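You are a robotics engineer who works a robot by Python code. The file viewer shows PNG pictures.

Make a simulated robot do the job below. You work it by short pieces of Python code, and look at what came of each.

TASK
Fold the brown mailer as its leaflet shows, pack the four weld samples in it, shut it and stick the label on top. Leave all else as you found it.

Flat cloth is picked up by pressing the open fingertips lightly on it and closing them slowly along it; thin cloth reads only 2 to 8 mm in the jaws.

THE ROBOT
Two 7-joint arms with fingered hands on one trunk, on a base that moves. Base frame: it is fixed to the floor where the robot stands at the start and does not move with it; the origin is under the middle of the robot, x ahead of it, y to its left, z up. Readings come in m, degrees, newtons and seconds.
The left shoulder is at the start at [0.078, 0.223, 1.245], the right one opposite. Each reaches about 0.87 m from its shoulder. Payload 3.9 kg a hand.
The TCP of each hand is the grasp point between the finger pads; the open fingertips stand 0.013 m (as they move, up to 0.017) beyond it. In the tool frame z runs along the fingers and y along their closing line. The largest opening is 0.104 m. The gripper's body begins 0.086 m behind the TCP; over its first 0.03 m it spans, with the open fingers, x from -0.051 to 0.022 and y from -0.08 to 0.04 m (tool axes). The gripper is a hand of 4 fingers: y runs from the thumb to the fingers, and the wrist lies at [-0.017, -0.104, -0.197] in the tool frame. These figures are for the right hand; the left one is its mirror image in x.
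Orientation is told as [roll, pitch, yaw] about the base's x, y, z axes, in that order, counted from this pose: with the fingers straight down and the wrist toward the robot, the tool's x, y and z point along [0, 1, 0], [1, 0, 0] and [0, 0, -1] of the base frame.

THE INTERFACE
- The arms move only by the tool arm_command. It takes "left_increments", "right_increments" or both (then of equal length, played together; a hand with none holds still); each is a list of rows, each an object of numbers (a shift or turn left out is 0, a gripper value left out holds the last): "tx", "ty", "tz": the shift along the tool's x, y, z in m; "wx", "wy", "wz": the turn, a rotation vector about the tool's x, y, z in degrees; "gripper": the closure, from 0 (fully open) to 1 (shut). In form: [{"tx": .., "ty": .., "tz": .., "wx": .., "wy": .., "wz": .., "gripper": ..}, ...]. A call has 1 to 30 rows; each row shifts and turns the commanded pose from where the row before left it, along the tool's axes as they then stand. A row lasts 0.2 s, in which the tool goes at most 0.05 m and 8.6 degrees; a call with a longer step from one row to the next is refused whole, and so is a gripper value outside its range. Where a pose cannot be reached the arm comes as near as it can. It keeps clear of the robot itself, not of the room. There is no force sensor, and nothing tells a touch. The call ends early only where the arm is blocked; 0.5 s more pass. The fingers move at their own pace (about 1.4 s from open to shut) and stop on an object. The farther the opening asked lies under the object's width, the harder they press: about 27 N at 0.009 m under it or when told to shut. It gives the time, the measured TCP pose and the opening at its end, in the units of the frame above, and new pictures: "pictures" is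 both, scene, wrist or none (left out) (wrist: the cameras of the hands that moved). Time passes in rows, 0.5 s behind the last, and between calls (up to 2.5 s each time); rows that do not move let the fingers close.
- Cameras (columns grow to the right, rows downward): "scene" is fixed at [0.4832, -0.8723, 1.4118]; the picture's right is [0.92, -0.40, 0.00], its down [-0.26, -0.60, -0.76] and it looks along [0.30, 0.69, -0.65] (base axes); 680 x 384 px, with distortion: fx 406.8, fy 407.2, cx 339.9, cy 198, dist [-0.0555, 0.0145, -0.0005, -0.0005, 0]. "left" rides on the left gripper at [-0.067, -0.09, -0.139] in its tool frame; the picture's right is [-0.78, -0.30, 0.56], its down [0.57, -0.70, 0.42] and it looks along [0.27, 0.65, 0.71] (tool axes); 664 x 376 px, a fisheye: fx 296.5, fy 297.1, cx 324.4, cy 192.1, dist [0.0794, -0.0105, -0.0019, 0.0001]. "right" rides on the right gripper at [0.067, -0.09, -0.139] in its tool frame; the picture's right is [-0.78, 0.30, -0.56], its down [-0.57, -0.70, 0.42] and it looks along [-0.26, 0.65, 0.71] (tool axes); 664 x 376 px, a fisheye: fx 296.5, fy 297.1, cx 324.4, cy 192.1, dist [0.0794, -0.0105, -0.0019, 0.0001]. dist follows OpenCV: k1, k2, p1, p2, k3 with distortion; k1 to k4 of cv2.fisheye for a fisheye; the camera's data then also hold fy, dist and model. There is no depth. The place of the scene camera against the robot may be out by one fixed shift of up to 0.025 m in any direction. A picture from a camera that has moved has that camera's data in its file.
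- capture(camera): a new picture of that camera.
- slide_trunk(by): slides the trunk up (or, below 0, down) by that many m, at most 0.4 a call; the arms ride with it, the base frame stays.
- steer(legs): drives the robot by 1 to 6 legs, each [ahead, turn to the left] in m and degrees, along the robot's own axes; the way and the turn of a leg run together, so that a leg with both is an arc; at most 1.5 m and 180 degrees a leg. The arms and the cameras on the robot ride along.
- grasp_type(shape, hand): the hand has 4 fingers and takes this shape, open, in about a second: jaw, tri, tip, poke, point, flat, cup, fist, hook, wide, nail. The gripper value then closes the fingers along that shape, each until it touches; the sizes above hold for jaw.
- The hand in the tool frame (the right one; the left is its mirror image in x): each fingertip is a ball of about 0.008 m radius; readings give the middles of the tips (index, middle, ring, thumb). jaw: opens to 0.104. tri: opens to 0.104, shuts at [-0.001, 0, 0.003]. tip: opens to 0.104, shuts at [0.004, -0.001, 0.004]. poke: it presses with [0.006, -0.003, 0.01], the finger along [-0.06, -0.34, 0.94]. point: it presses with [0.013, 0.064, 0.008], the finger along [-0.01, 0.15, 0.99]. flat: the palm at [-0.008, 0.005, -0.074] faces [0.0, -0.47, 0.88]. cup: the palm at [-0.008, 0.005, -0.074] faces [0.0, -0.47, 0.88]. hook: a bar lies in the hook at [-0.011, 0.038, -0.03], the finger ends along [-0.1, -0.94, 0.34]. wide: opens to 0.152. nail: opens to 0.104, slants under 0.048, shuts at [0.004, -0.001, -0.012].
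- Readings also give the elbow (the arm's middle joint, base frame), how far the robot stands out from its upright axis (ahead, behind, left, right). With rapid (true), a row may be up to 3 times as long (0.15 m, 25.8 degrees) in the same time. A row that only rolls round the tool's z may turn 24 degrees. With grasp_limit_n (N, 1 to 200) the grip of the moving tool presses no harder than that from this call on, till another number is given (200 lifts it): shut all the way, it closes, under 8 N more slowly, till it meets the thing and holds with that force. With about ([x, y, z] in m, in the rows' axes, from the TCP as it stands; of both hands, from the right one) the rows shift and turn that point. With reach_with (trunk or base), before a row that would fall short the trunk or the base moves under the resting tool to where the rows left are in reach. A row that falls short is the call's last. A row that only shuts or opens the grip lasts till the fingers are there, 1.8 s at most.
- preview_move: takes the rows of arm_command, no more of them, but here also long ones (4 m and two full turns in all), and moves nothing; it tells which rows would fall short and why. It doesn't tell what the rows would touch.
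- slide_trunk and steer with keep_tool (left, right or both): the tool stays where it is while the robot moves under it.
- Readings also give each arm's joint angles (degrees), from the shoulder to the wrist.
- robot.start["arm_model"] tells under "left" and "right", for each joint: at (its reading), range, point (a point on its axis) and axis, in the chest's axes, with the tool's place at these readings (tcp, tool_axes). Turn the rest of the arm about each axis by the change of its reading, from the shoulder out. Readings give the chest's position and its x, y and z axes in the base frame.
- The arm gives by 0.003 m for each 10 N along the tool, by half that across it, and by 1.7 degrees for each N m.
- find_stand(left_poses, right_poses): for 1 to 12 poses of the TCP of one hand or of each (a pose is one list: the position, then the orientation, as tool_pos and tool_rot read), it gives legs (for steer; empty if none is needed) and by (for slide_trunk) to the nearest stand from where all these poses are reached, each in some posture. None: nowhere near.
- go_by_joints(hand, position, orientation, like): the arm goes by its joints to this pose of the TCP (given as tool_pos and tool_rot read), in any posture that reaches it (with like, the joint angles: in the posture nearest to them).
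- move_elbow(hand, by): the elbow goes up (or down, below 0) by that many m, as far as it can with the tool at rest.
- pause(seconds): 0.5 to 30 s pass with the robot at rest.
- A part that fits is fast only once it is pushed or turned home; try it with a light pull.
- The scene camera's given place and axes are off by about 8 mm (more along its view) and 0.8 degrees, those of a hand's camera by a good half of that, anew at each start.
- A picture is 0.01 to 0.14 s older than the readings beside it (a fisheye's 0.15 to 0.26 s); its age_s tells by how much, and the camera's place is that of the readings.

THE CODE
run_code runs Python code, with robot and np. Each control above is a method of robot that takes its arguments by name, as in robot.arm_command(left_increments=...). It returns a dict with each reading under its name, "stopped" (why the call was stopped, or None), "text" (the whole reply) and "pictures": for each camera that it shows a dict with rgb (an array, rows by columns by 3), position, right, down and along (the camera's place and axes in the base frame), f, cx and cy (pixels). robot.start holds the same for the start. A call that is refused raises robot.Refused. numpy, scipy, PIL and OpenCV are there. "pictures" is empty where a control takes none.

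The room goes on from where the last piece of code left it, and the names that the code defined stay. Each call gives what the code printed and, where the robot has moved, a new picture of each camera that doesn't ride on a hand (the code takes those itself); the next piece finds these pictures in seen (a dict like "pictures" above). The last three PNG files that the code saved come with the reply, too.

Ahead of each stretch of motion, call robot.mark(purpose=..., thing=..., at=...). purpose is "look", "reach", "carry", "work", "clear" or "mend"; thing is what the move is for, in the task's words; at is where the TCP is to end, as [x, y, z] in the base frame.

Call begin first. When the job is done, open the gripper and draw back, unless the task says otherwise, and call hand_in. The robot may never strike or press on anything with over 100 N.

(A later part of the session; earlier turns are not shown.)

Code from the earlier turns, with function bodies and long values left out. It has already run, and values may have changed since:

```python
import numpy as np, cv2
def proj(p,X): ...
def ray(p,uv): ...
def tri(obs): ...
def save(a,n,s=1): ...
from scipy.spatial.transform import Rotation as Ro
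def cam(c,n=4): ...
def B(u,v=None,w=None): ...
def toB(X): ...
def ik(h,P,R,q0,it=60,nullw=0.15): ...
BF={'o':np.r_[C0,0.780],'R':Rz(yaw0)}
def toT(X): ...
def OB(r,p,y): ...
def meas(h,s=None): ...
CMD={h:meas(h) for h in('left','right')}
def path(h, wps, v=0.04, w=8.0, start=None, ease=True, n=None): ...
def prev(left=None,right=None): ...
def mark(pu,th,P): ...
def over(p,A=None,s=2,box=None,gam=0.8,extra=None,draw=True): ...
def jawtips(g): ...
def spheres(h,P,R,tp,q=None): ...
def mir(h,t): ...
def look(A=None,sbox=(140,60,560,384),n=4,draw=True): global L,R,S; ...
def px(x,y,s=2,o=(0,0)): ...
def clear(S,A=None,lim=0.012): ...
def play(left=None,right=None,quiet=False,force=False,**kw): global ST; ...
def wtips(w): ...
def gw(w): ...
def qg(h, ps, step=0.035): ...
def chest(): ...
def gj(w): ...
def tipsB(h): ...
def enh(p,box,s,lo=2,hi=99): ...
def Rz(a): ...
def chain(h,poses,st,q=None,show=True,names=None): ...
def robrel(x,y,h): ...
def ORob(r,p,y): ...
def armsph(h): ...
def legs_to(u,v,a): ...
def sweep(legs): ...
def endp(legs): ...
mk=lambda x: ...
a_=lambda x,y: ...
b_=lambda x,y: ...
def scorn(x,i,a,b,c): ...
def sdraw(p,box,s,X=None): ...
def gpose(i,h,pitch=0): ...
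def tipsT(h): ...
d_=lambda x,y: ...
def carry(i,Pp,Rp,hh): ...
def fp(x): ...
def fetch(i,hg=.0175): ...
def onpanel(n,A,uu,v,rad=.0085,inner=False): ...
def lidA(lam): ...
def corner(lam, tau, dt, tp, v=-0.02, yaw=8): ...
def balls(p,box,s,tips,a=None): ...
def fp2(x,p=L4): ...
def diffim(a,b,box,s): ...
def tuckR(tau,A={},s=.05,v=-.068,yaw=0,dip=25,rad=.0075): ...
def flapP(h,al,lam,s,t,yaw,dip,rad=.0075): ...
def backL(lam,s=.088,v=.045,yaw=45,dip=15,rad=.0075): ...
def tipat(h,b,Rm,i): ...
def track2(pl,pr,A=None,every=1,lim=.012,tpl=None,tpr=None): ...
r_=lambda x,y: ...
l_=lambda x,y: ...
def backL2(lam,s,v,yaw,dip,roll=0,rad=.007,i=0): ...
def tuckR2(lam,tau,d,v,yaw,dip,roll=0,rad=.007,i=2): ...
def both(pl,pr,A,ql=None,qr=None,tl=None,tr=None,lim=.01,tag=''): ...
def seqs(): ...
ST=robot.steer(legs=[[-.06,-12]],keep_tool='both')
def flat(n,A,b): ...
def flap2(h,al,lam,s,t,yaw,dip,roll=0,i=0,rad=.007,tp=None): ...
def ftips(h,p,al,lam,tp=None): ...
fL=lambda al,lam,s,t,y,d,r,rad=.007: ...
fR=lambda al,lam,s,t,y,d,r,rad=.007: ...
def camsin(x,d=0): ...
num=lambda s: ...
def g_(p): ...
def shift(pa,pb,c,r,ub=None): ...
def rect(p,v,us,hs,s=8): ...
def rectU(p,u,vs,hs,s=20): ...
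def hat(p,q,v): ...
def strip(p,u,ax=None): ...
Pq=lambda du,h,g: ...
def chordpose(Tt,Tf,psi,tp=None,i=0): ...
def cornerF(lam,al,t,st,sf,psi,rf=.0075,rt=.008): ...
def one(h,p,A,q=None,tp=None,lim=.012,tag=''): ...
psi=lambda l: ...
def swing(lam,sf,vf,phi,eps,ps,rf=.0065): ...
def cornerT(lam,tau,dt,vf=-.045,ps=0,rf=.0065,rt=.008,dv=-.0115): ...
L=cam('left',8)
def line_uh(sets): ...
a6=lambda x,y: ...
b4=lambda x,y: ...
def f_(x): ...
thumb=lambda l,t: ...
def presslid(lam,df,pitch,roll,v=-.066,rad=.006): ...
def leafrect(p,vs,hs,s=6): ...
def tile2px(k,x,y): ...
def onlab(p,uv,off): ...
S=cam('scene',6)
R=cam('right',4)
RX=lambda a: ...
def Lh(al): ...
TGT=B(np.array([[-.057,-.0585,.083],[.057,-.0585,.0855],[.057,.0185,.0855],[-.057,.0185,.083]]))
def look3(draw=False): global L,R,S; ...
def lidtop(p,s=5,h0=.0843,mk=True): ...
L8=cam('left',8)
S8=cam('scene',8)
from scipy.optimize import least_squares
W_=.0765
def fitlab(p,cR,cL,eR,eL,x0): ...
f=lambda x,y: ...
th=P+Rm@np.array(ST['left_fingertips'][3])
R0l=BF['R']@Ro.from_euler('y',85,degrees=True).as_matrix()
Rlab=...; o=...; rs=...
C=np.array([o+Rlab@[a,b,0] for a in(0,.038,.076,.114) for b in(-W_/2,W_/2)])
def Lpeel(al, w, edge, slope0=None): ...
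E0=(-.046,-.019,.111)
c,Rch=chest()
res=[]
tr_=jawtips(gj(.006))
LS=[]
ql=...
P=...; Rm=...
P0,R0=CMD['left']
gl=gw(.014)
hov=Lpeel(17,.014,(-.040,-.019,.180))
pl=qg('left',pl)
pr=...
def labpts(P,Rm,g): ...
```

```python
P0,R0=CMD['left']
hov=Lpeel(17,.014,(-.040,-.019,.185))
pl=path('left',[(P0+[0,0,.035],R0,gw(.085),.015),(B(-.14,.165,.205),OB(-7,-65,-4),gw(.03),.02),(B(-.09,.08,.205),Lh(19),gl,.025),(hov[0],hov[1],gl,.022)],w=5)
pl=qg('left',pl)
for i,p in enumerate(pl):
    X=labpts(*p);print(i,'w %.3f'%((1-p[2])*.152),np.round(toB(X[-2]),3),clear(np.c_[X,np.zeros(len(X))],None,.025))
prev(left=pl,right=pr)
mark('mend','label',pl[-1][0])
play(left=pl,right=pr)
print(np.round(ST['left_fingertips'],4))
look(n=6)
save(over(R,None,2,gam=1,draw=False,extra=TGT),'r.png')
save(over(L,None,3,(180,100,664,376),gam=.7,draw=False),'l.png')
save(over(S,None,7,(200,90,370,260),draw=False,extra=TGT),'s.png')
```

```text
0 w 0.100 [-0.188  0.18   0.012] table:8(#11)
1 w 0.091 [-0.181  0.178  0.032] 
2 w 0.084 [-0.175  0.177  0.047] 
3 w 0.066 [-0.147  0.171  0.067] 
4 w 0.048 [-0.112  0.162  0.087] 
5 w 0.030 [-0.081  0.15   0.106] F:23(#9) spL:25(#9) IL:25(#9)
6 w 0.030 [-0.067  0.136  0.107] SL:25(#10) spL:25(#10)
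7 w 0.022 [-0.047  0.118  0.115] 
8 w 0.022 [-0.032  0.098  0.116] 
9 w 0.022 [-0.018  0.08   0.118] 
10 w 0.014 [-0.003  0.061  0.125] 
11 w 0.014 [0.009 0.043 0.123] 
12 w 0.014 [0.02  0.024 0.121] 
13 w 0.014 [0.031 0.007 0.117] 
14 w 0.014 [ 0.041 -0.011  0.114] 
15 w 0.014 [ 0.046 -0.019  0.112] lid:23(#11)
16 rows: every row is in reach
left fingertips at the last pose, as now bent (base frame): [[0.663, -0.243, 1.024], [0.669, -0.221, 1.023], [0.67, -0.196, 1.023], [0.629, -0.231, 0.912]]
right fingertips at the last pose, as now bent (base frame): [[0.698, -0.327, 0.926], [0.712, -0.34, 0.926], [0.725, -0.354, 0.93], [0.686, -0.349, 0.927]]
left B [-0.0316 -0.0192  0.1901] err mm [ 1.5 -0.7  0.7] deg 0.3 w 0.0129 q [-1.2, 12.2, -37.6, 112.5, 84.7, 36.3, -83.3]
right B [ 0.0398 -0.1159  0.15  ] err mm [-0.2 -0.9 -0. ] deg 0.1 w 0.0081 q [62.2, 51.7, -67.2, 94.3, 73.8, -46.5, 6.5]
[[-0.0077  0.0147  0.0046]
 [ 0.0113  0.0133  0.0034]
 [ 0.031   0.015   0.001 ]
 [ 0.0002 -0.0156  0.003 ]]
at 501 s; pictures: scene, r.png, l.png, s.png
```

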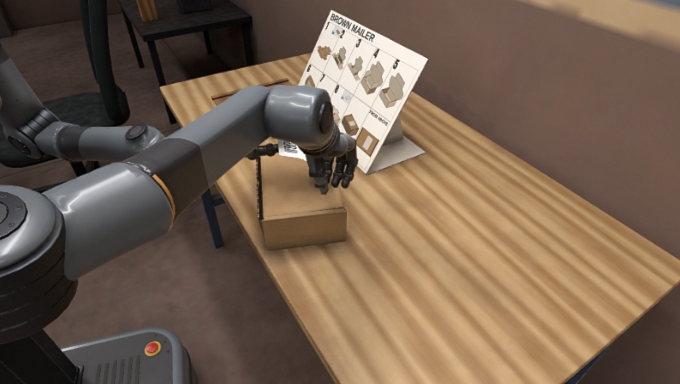

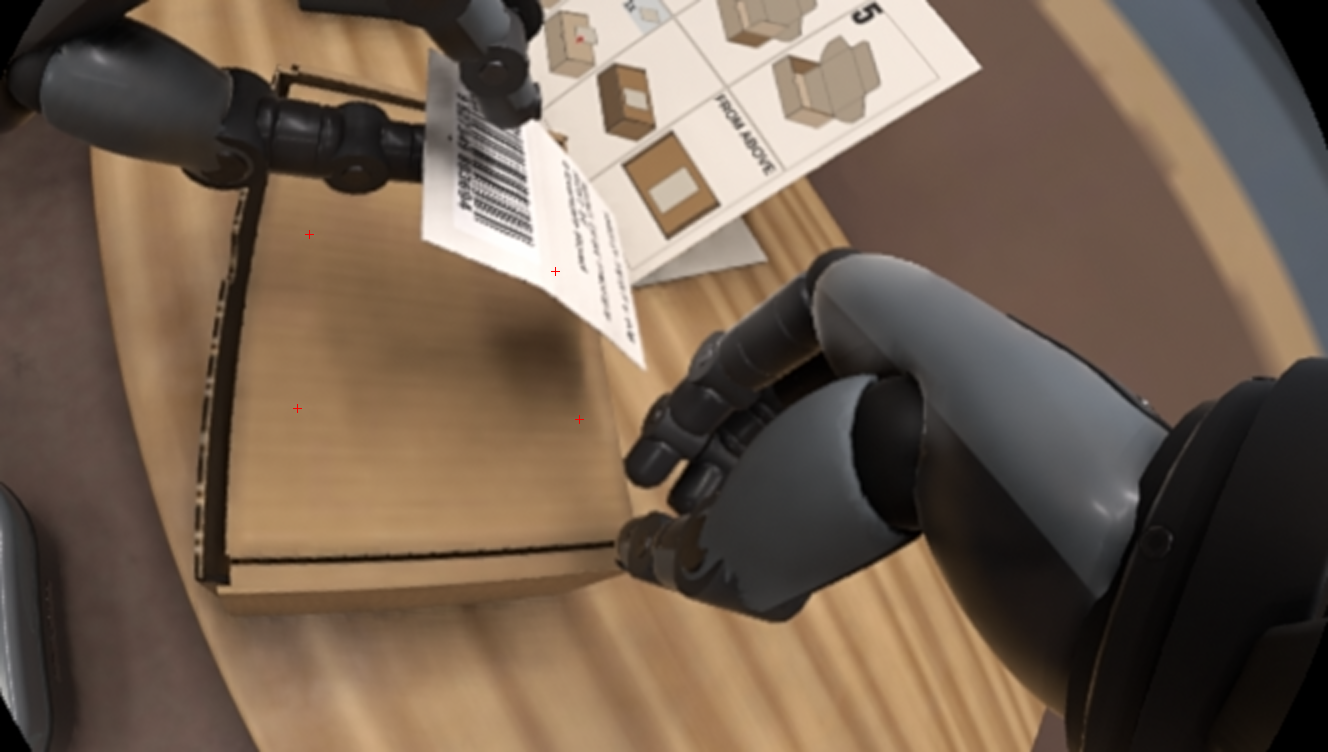

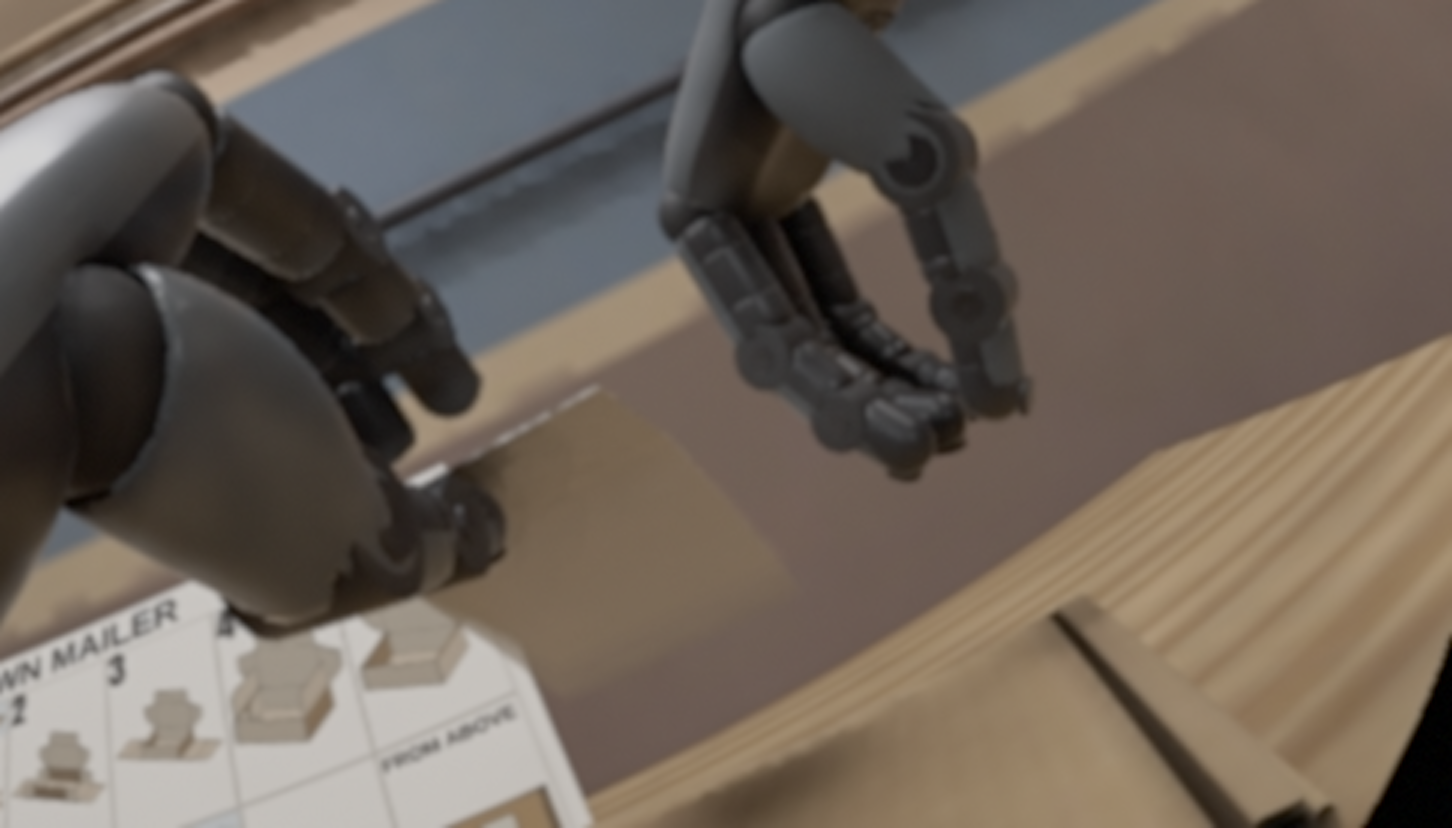

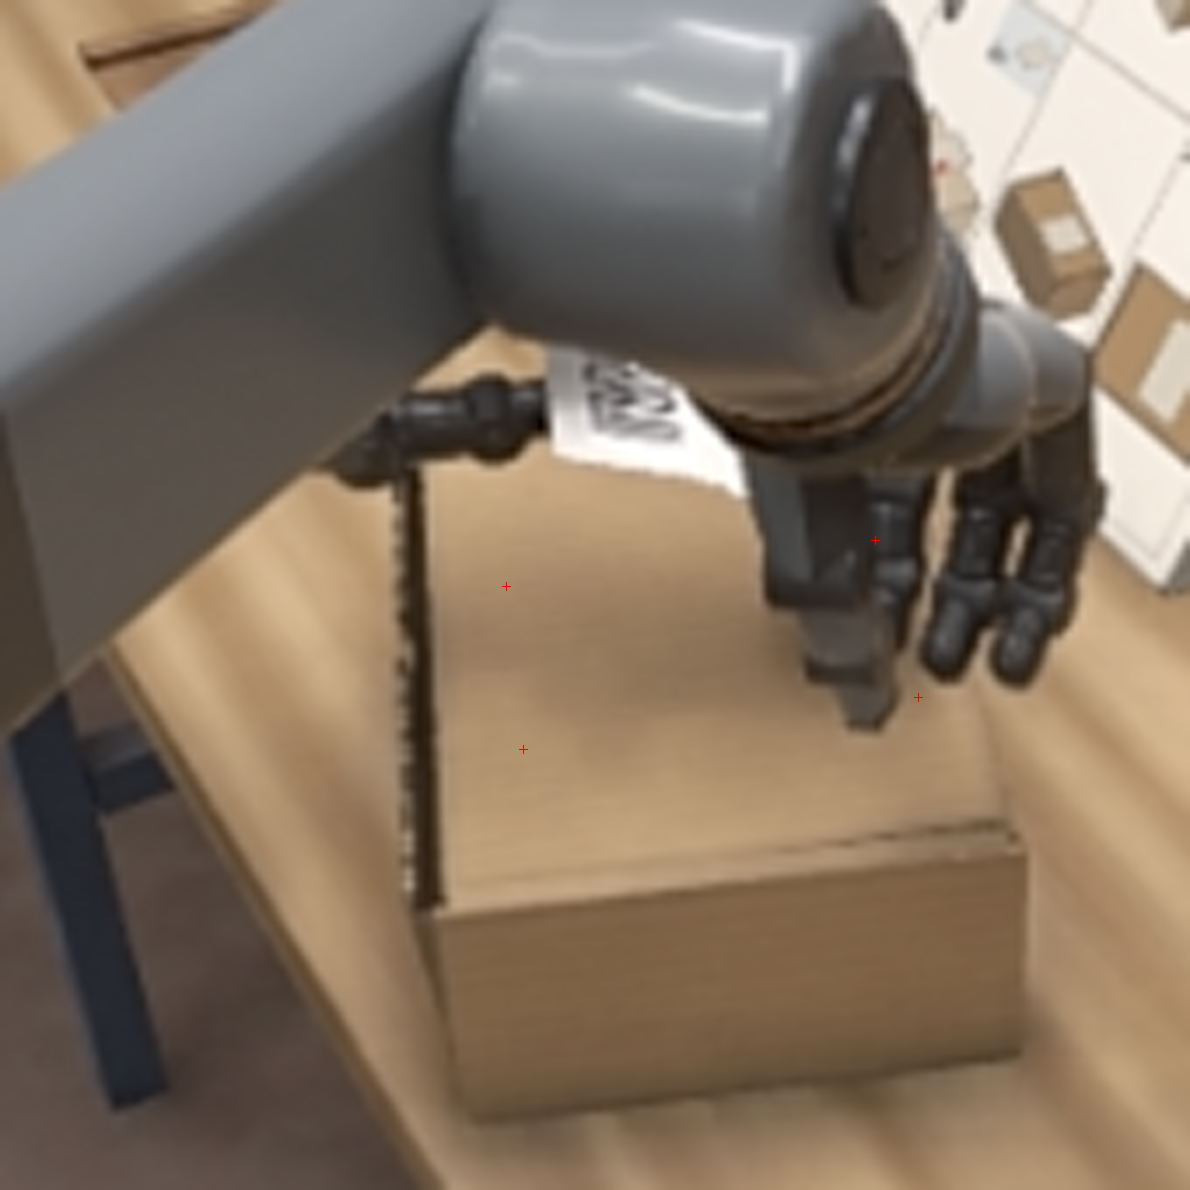

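```python
R8=cam('right',12);L8=cam('left',8)
P,Rm=meas('left');th=P+Rm@np.array(ST['left_fingertips'][3])
save(over(R8,None,12,(160,15,290,135),gam=1,draw=False,extra=th[None]),'r.png')
save(enh(L8,(290,200,470,350),8,5,99),'l.png')
save(over(R8,None,14,(495,120,560,180) if 0 else (300,245,370,300),gam=.6,draw=False),'s.png')
for nm,a,b in(('NR',(421,240),(599,385)),('FR',(647,370),(803,592)),('FL',(612,205),(567,698))):
    X,e=tri([(R8,px(*a)),(L8,px(*b,3,(180,100)))]);print(nm,np.round(toB(X),4),e)
print(toB(th))
```

```text
NR [-0.0381 -0.0588  0.1832] [array([0.1, 0.4]), array([-0.3, -0. ])]
FR [ 0.0658 -0.0566  0.1256] [array([-0. ,  3.1]), array([-2.9,  0.1])]
FL [0.0637 0.0211 0.1291] [array([0.3, 4.8]), array([-4.7, -0.9])]
[-0.0334 -0.02    0.1743]
at 501 s; pictures: r.png, l.png, s.png
```

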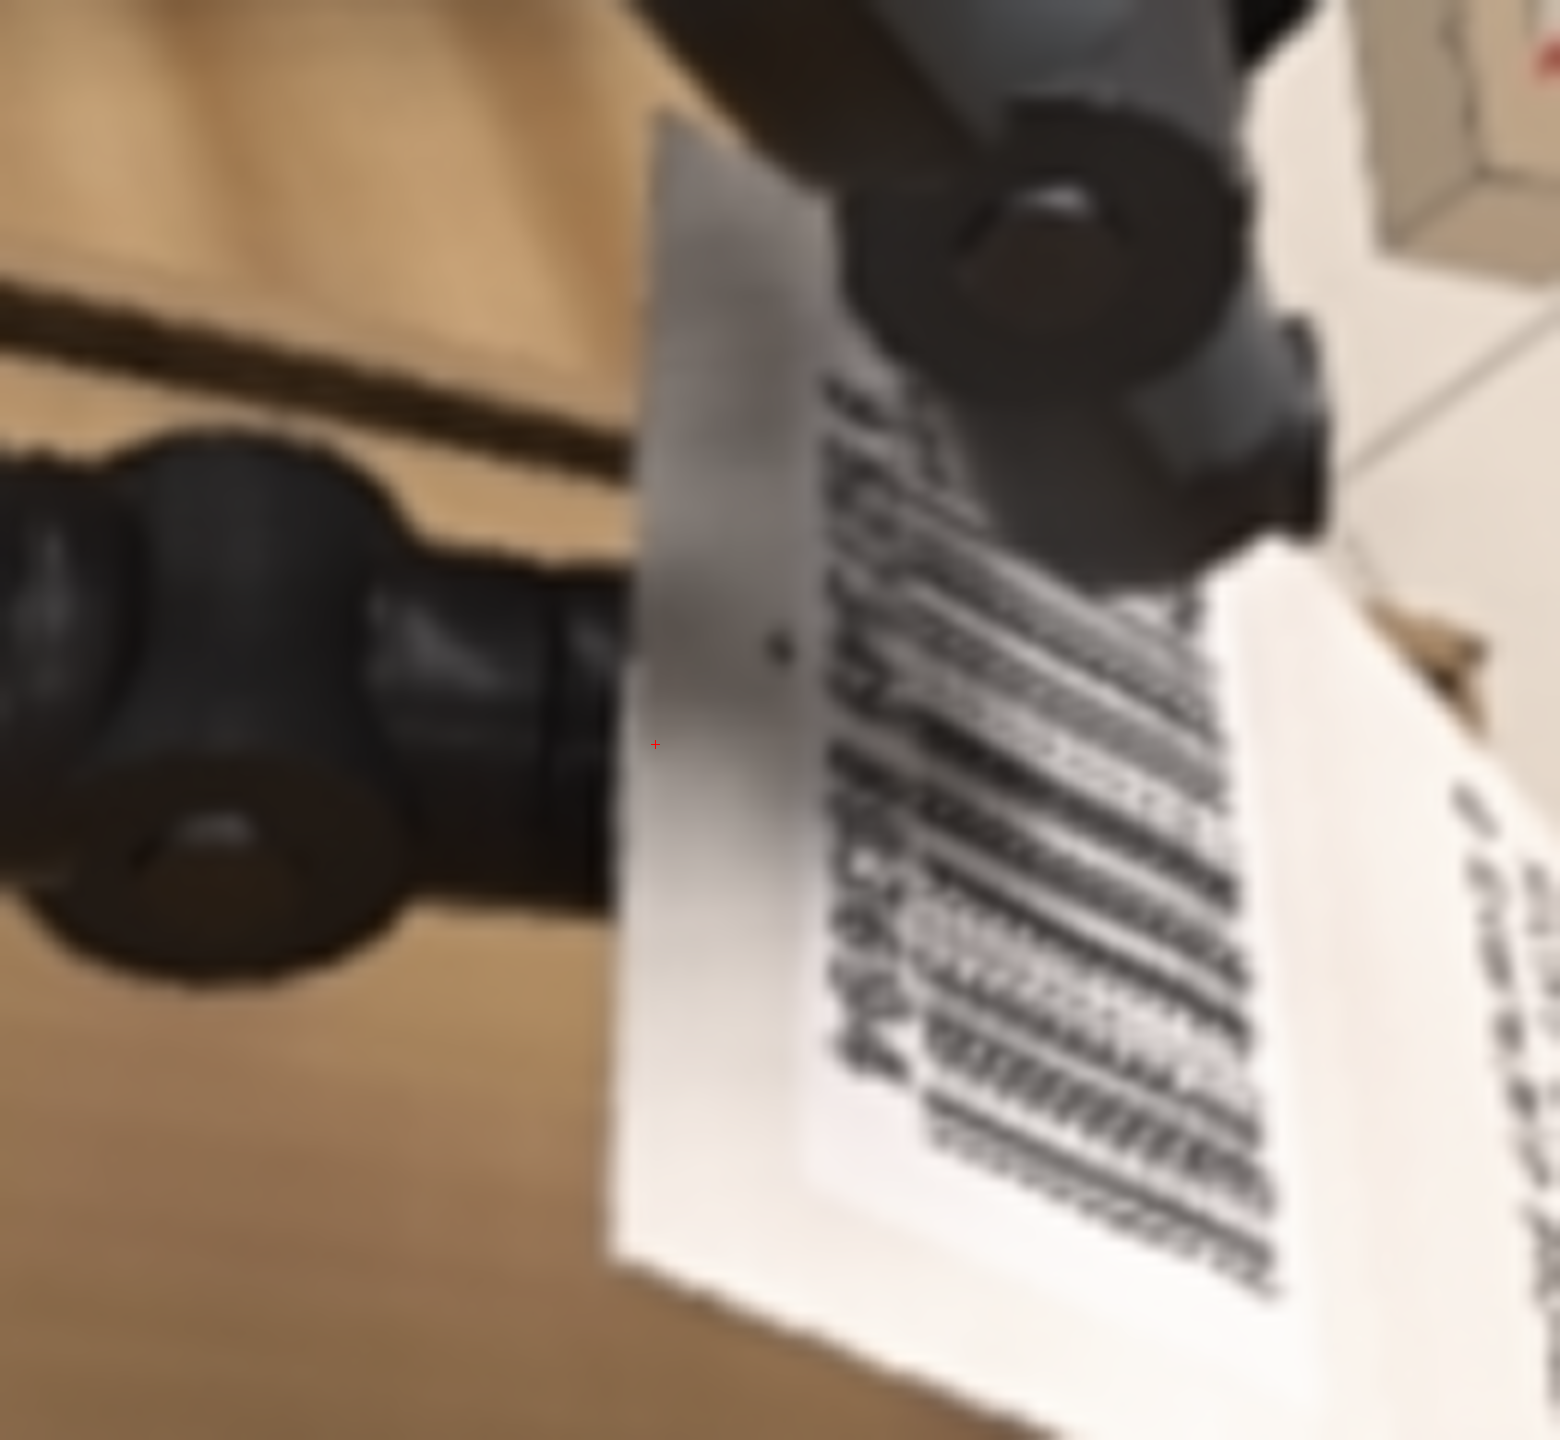

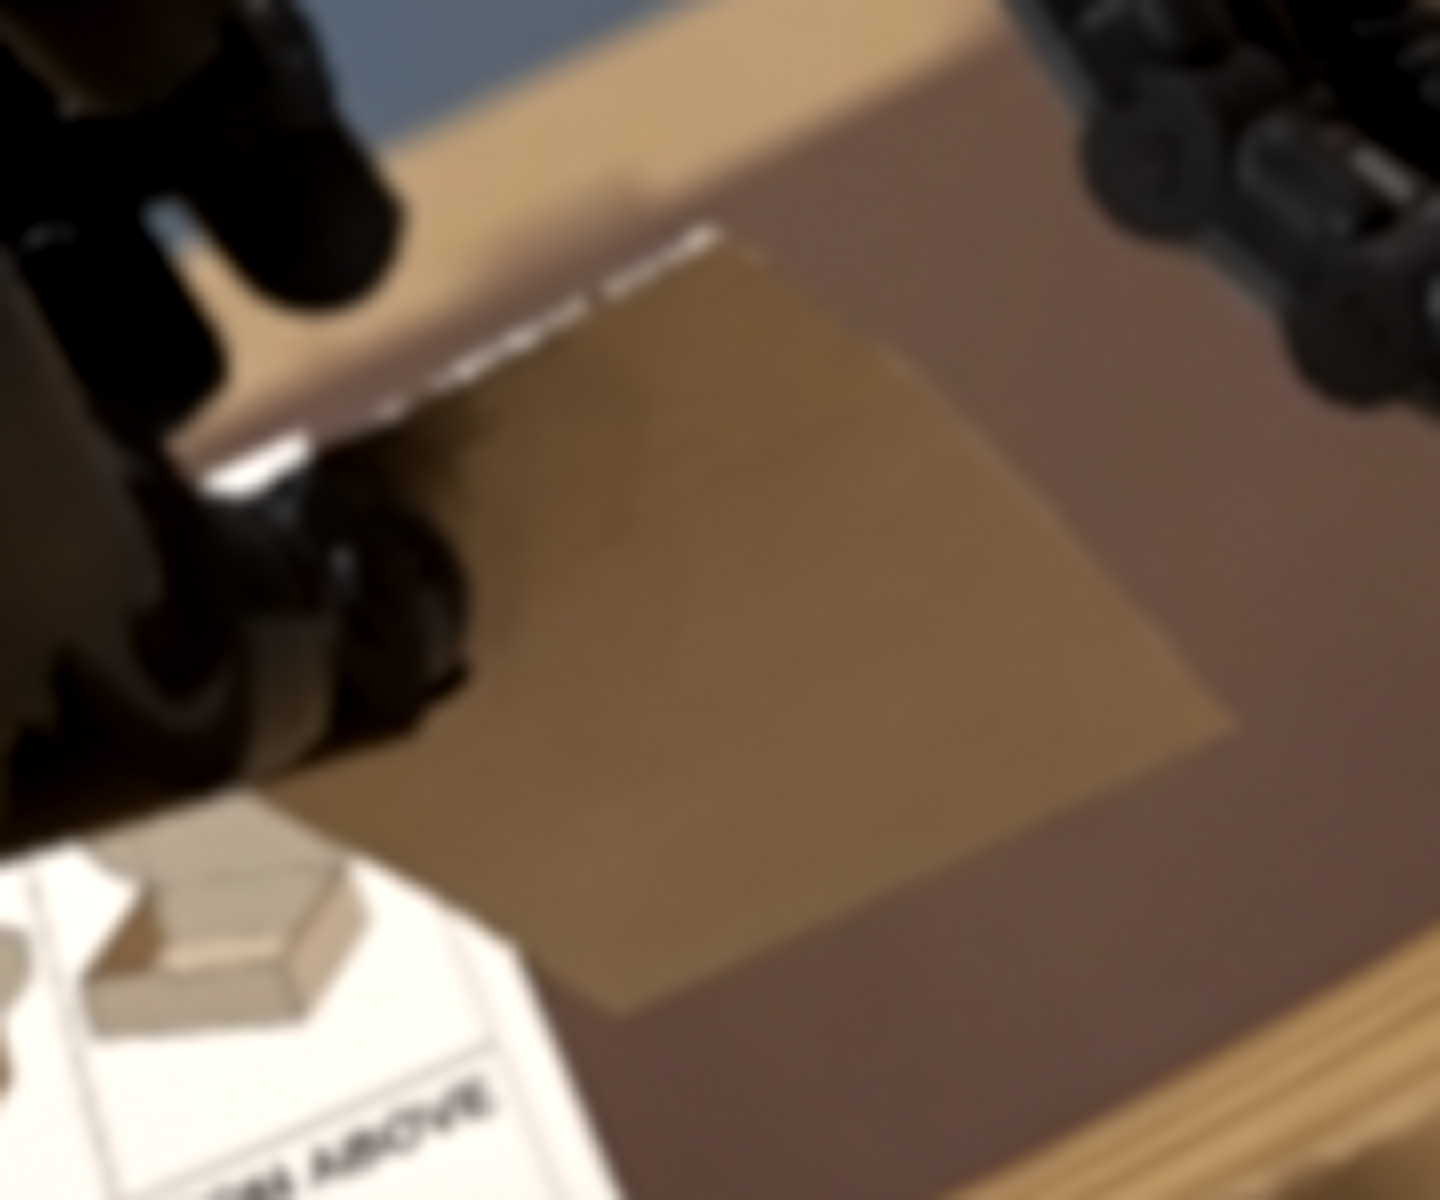

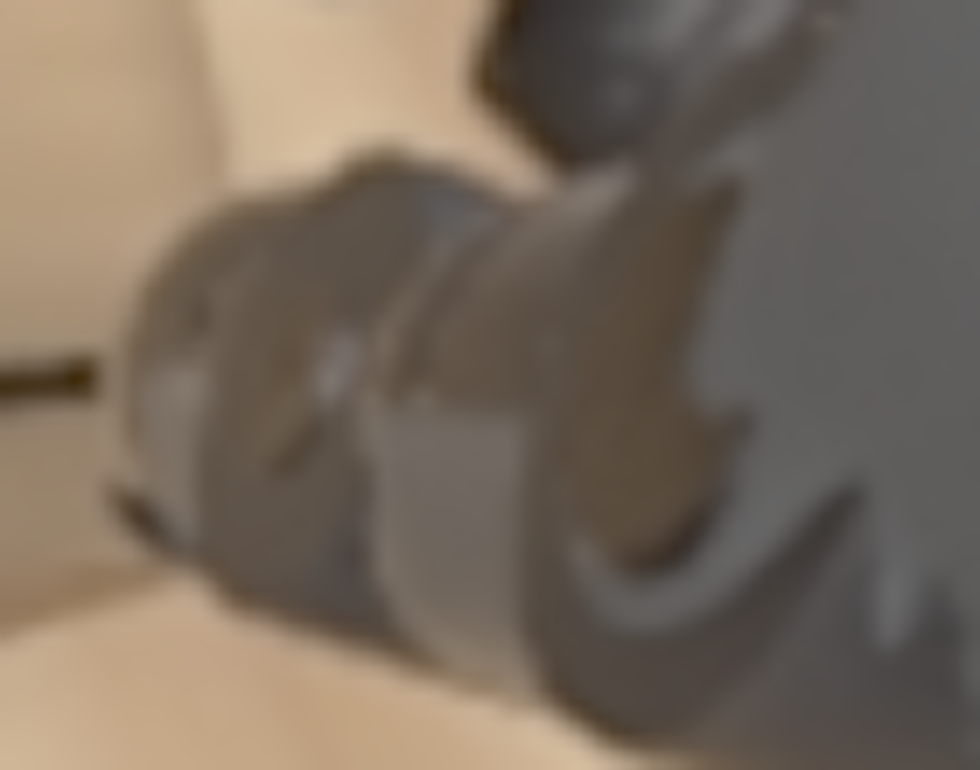

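```python
seq=[(*Lpeel(18,.014,(-.043,-.019,.148)),gl,.012),(*Lpeel(23,.014,(-.049,-.019,.130)),gl,.007),(*Lpeel(31,.014,(-.049,-.019,.1145)),gl,.006)]
pl=path('left',seq,w=4)
track2(pl,None,None,2,.02)
mark('mend','label',pl[-1][0])
play(left=pl)
print(tipsB('left'))
look(n=6)
save(over(R,None,4,(60,30,360,330),gam=1,draw=False,extra=TGT),'r.png')
save(over(L,None,4,(250,100,620,376),gam=.7,draw=False,extra=TGT),'l.png')
save(lidtop(R),'s.png')
```

```text
0 LR76  | l [-0.025, -0.025, 0.196] q4 111 m32 
2 LR79  | l [-0.027, -0.025, 0.172] q4 108 m35 
4 LR84  | l [-0.03, -0.025, 0.156] q4 108 m35 
6 LR87  | l [-0.032, -0.025, 0.144] q4 109 m34 
8 LR88  | l [-0.03, -0.025, 0.131] q4 111 m32 F:15(#43) lid:12(#46) tuck:17(#44)
9 LR89  | l [-0.03, -0.025, 0.128] q4 111 m32 F:13(#43) lid:10(#46) tuck:15(#44)
left B [-0.0395 -0.0196  0.1177] err mm [ 1.7 -1.   0.6] deg 0.1 w 0.0129 q [-2.8, 13.5, -35.5, 111.2, 105.1, 34.1, -97.2]
right B [ 0.0401 -0.1161  0.1498] err mm [ 0.1 -1.1 -0.2] deg 0.1 w 0.0081 q [62.2, 51.7, -67.1, 94.2, 73.8, -46.5, 6.5]
[[-0.0278 -0.0263  0.1284]
 [-0.0302 -0.0074  0.1266]
 [-0.032   0.0124  0.1281]
 [-0.045  -0.0205  0.1028]]
at 504 s; pictures: scene, r.png, l.png, s.png
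```

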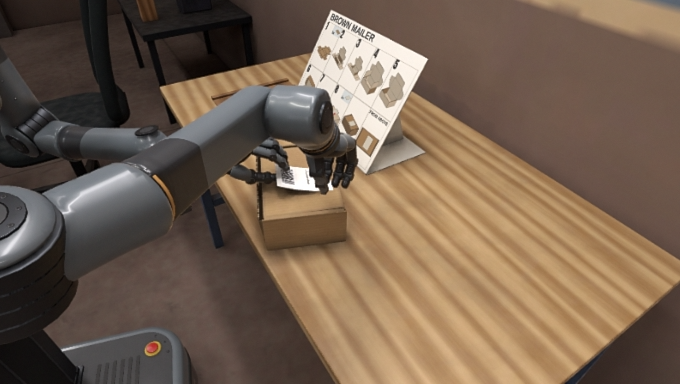

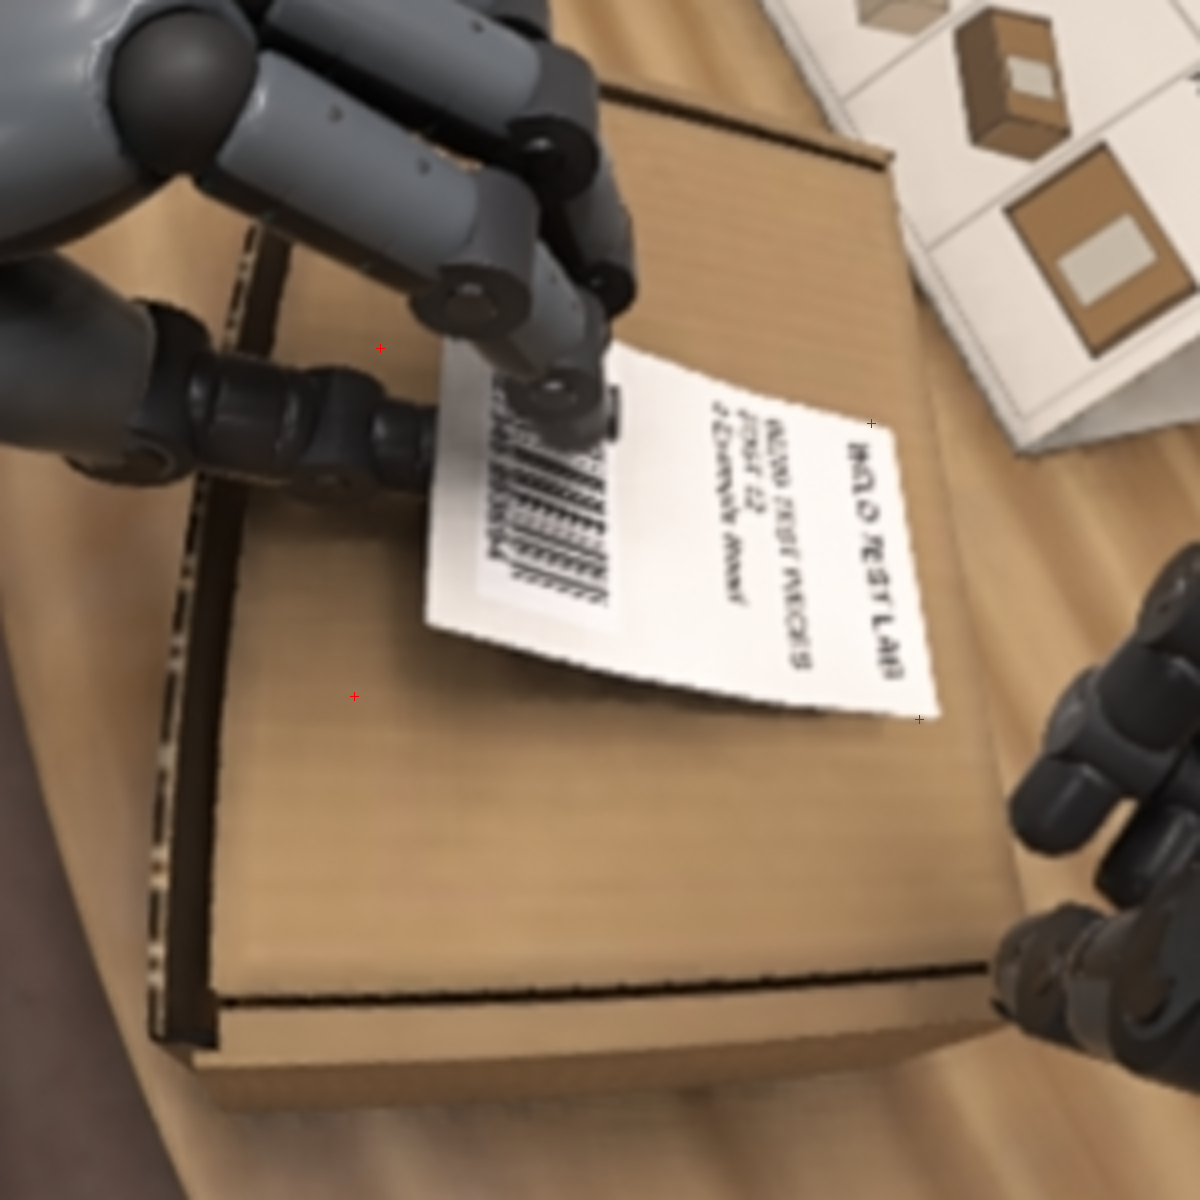

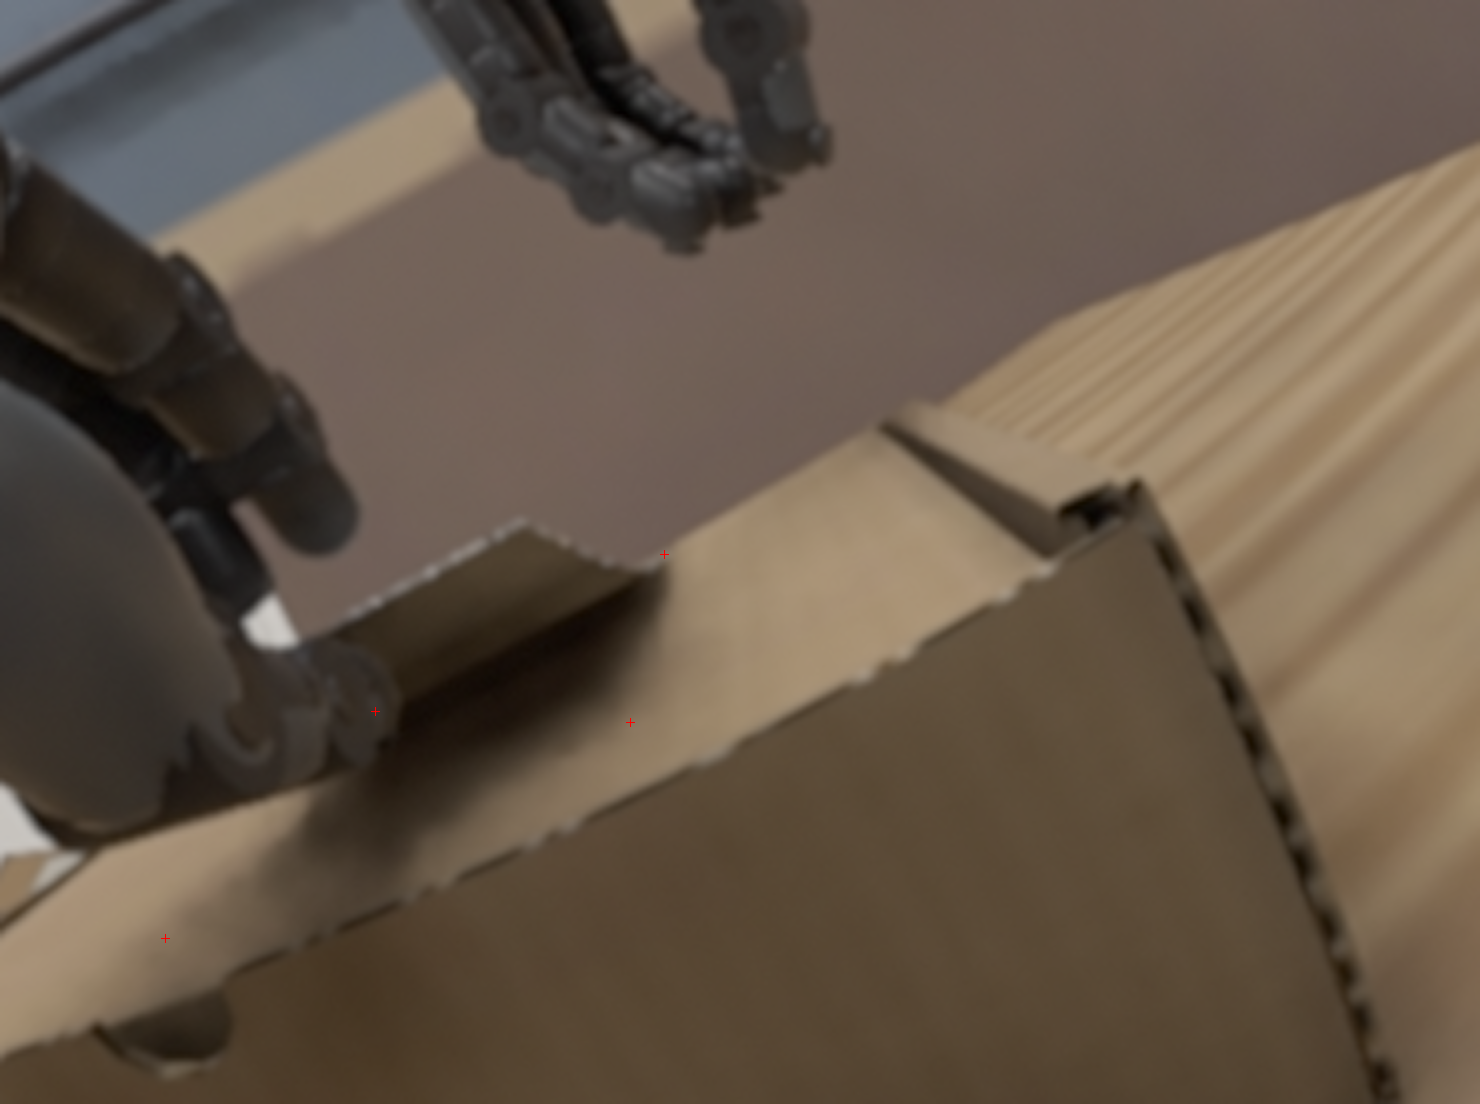

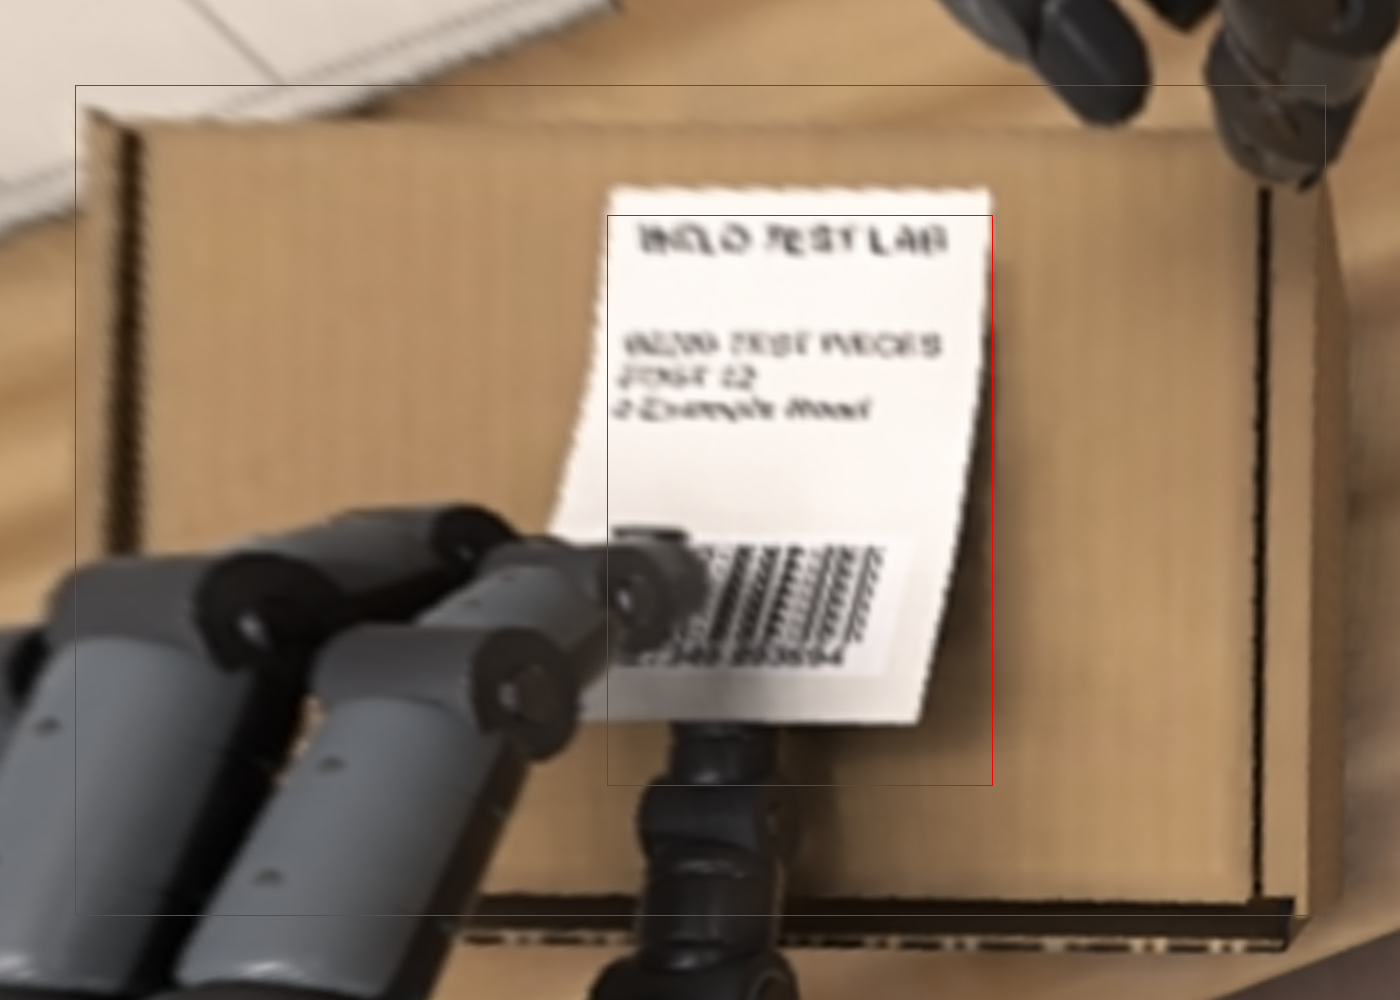

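```python
R8=cam('right',12);L8=cam('left',8)
save(over(R8,None,12,(125,95,245,210),gam=1,draw=False),'r.png')
save(enh(L8,(300,215,440,320),10,2,95),'l.png')
X,e=tri([(R8,px(427,626,4,(60,30))),(L8,px(524,521,4,(250,100)))]);print('NR',np.round(toB(X),4),e)
def onv(p,uv,v):
    d=BF['R'].T@ray(p,uv)[0];o=toB(p['position']);return o+d*(v-o[1])/d[1]
vv=toB(X)[1]
for p_ in[(427,626),(520,650),(620,673),(700,689),(780,703),(860,711),(941,716)]: print(np.round(onv(R8,px(*p_,4,(60,30)),vv),4))
print()
for p_ in[(524,521),(570,545),(610,566),(645,571),(668,560)]: print(np.round(onv(L8,px(*p_,4,(250,100)),vv),4))
```

```text
NR [-0.0477 -0.0578  0.1114] [array([ 0. , -0.2]), array([ 0.2, -0. ])]
[-0.0476 -0.0578  0.1112]
[-0.0312 -0.0578  0.1049]
[-0.0118 -0.0578  0.0983]
[ 0.0051 -0.0578  0.0934]
[ 0.0234 -0.0578  0.0888]
[ 0.0423 -0.0578  0.0868]
[ 0.0623 -0.0578  0.0861]

[-0.0482 -0.0578  0.1115]
[-0.0286 -0.0578  0.1042]
[-0.0074 -0.0578  0.0962]
[ 0.0243 -0.0578  0.0886]
[ 0.0637 -0.0578  0.0832]
at 504 s; pictures: r.png, l.png
```

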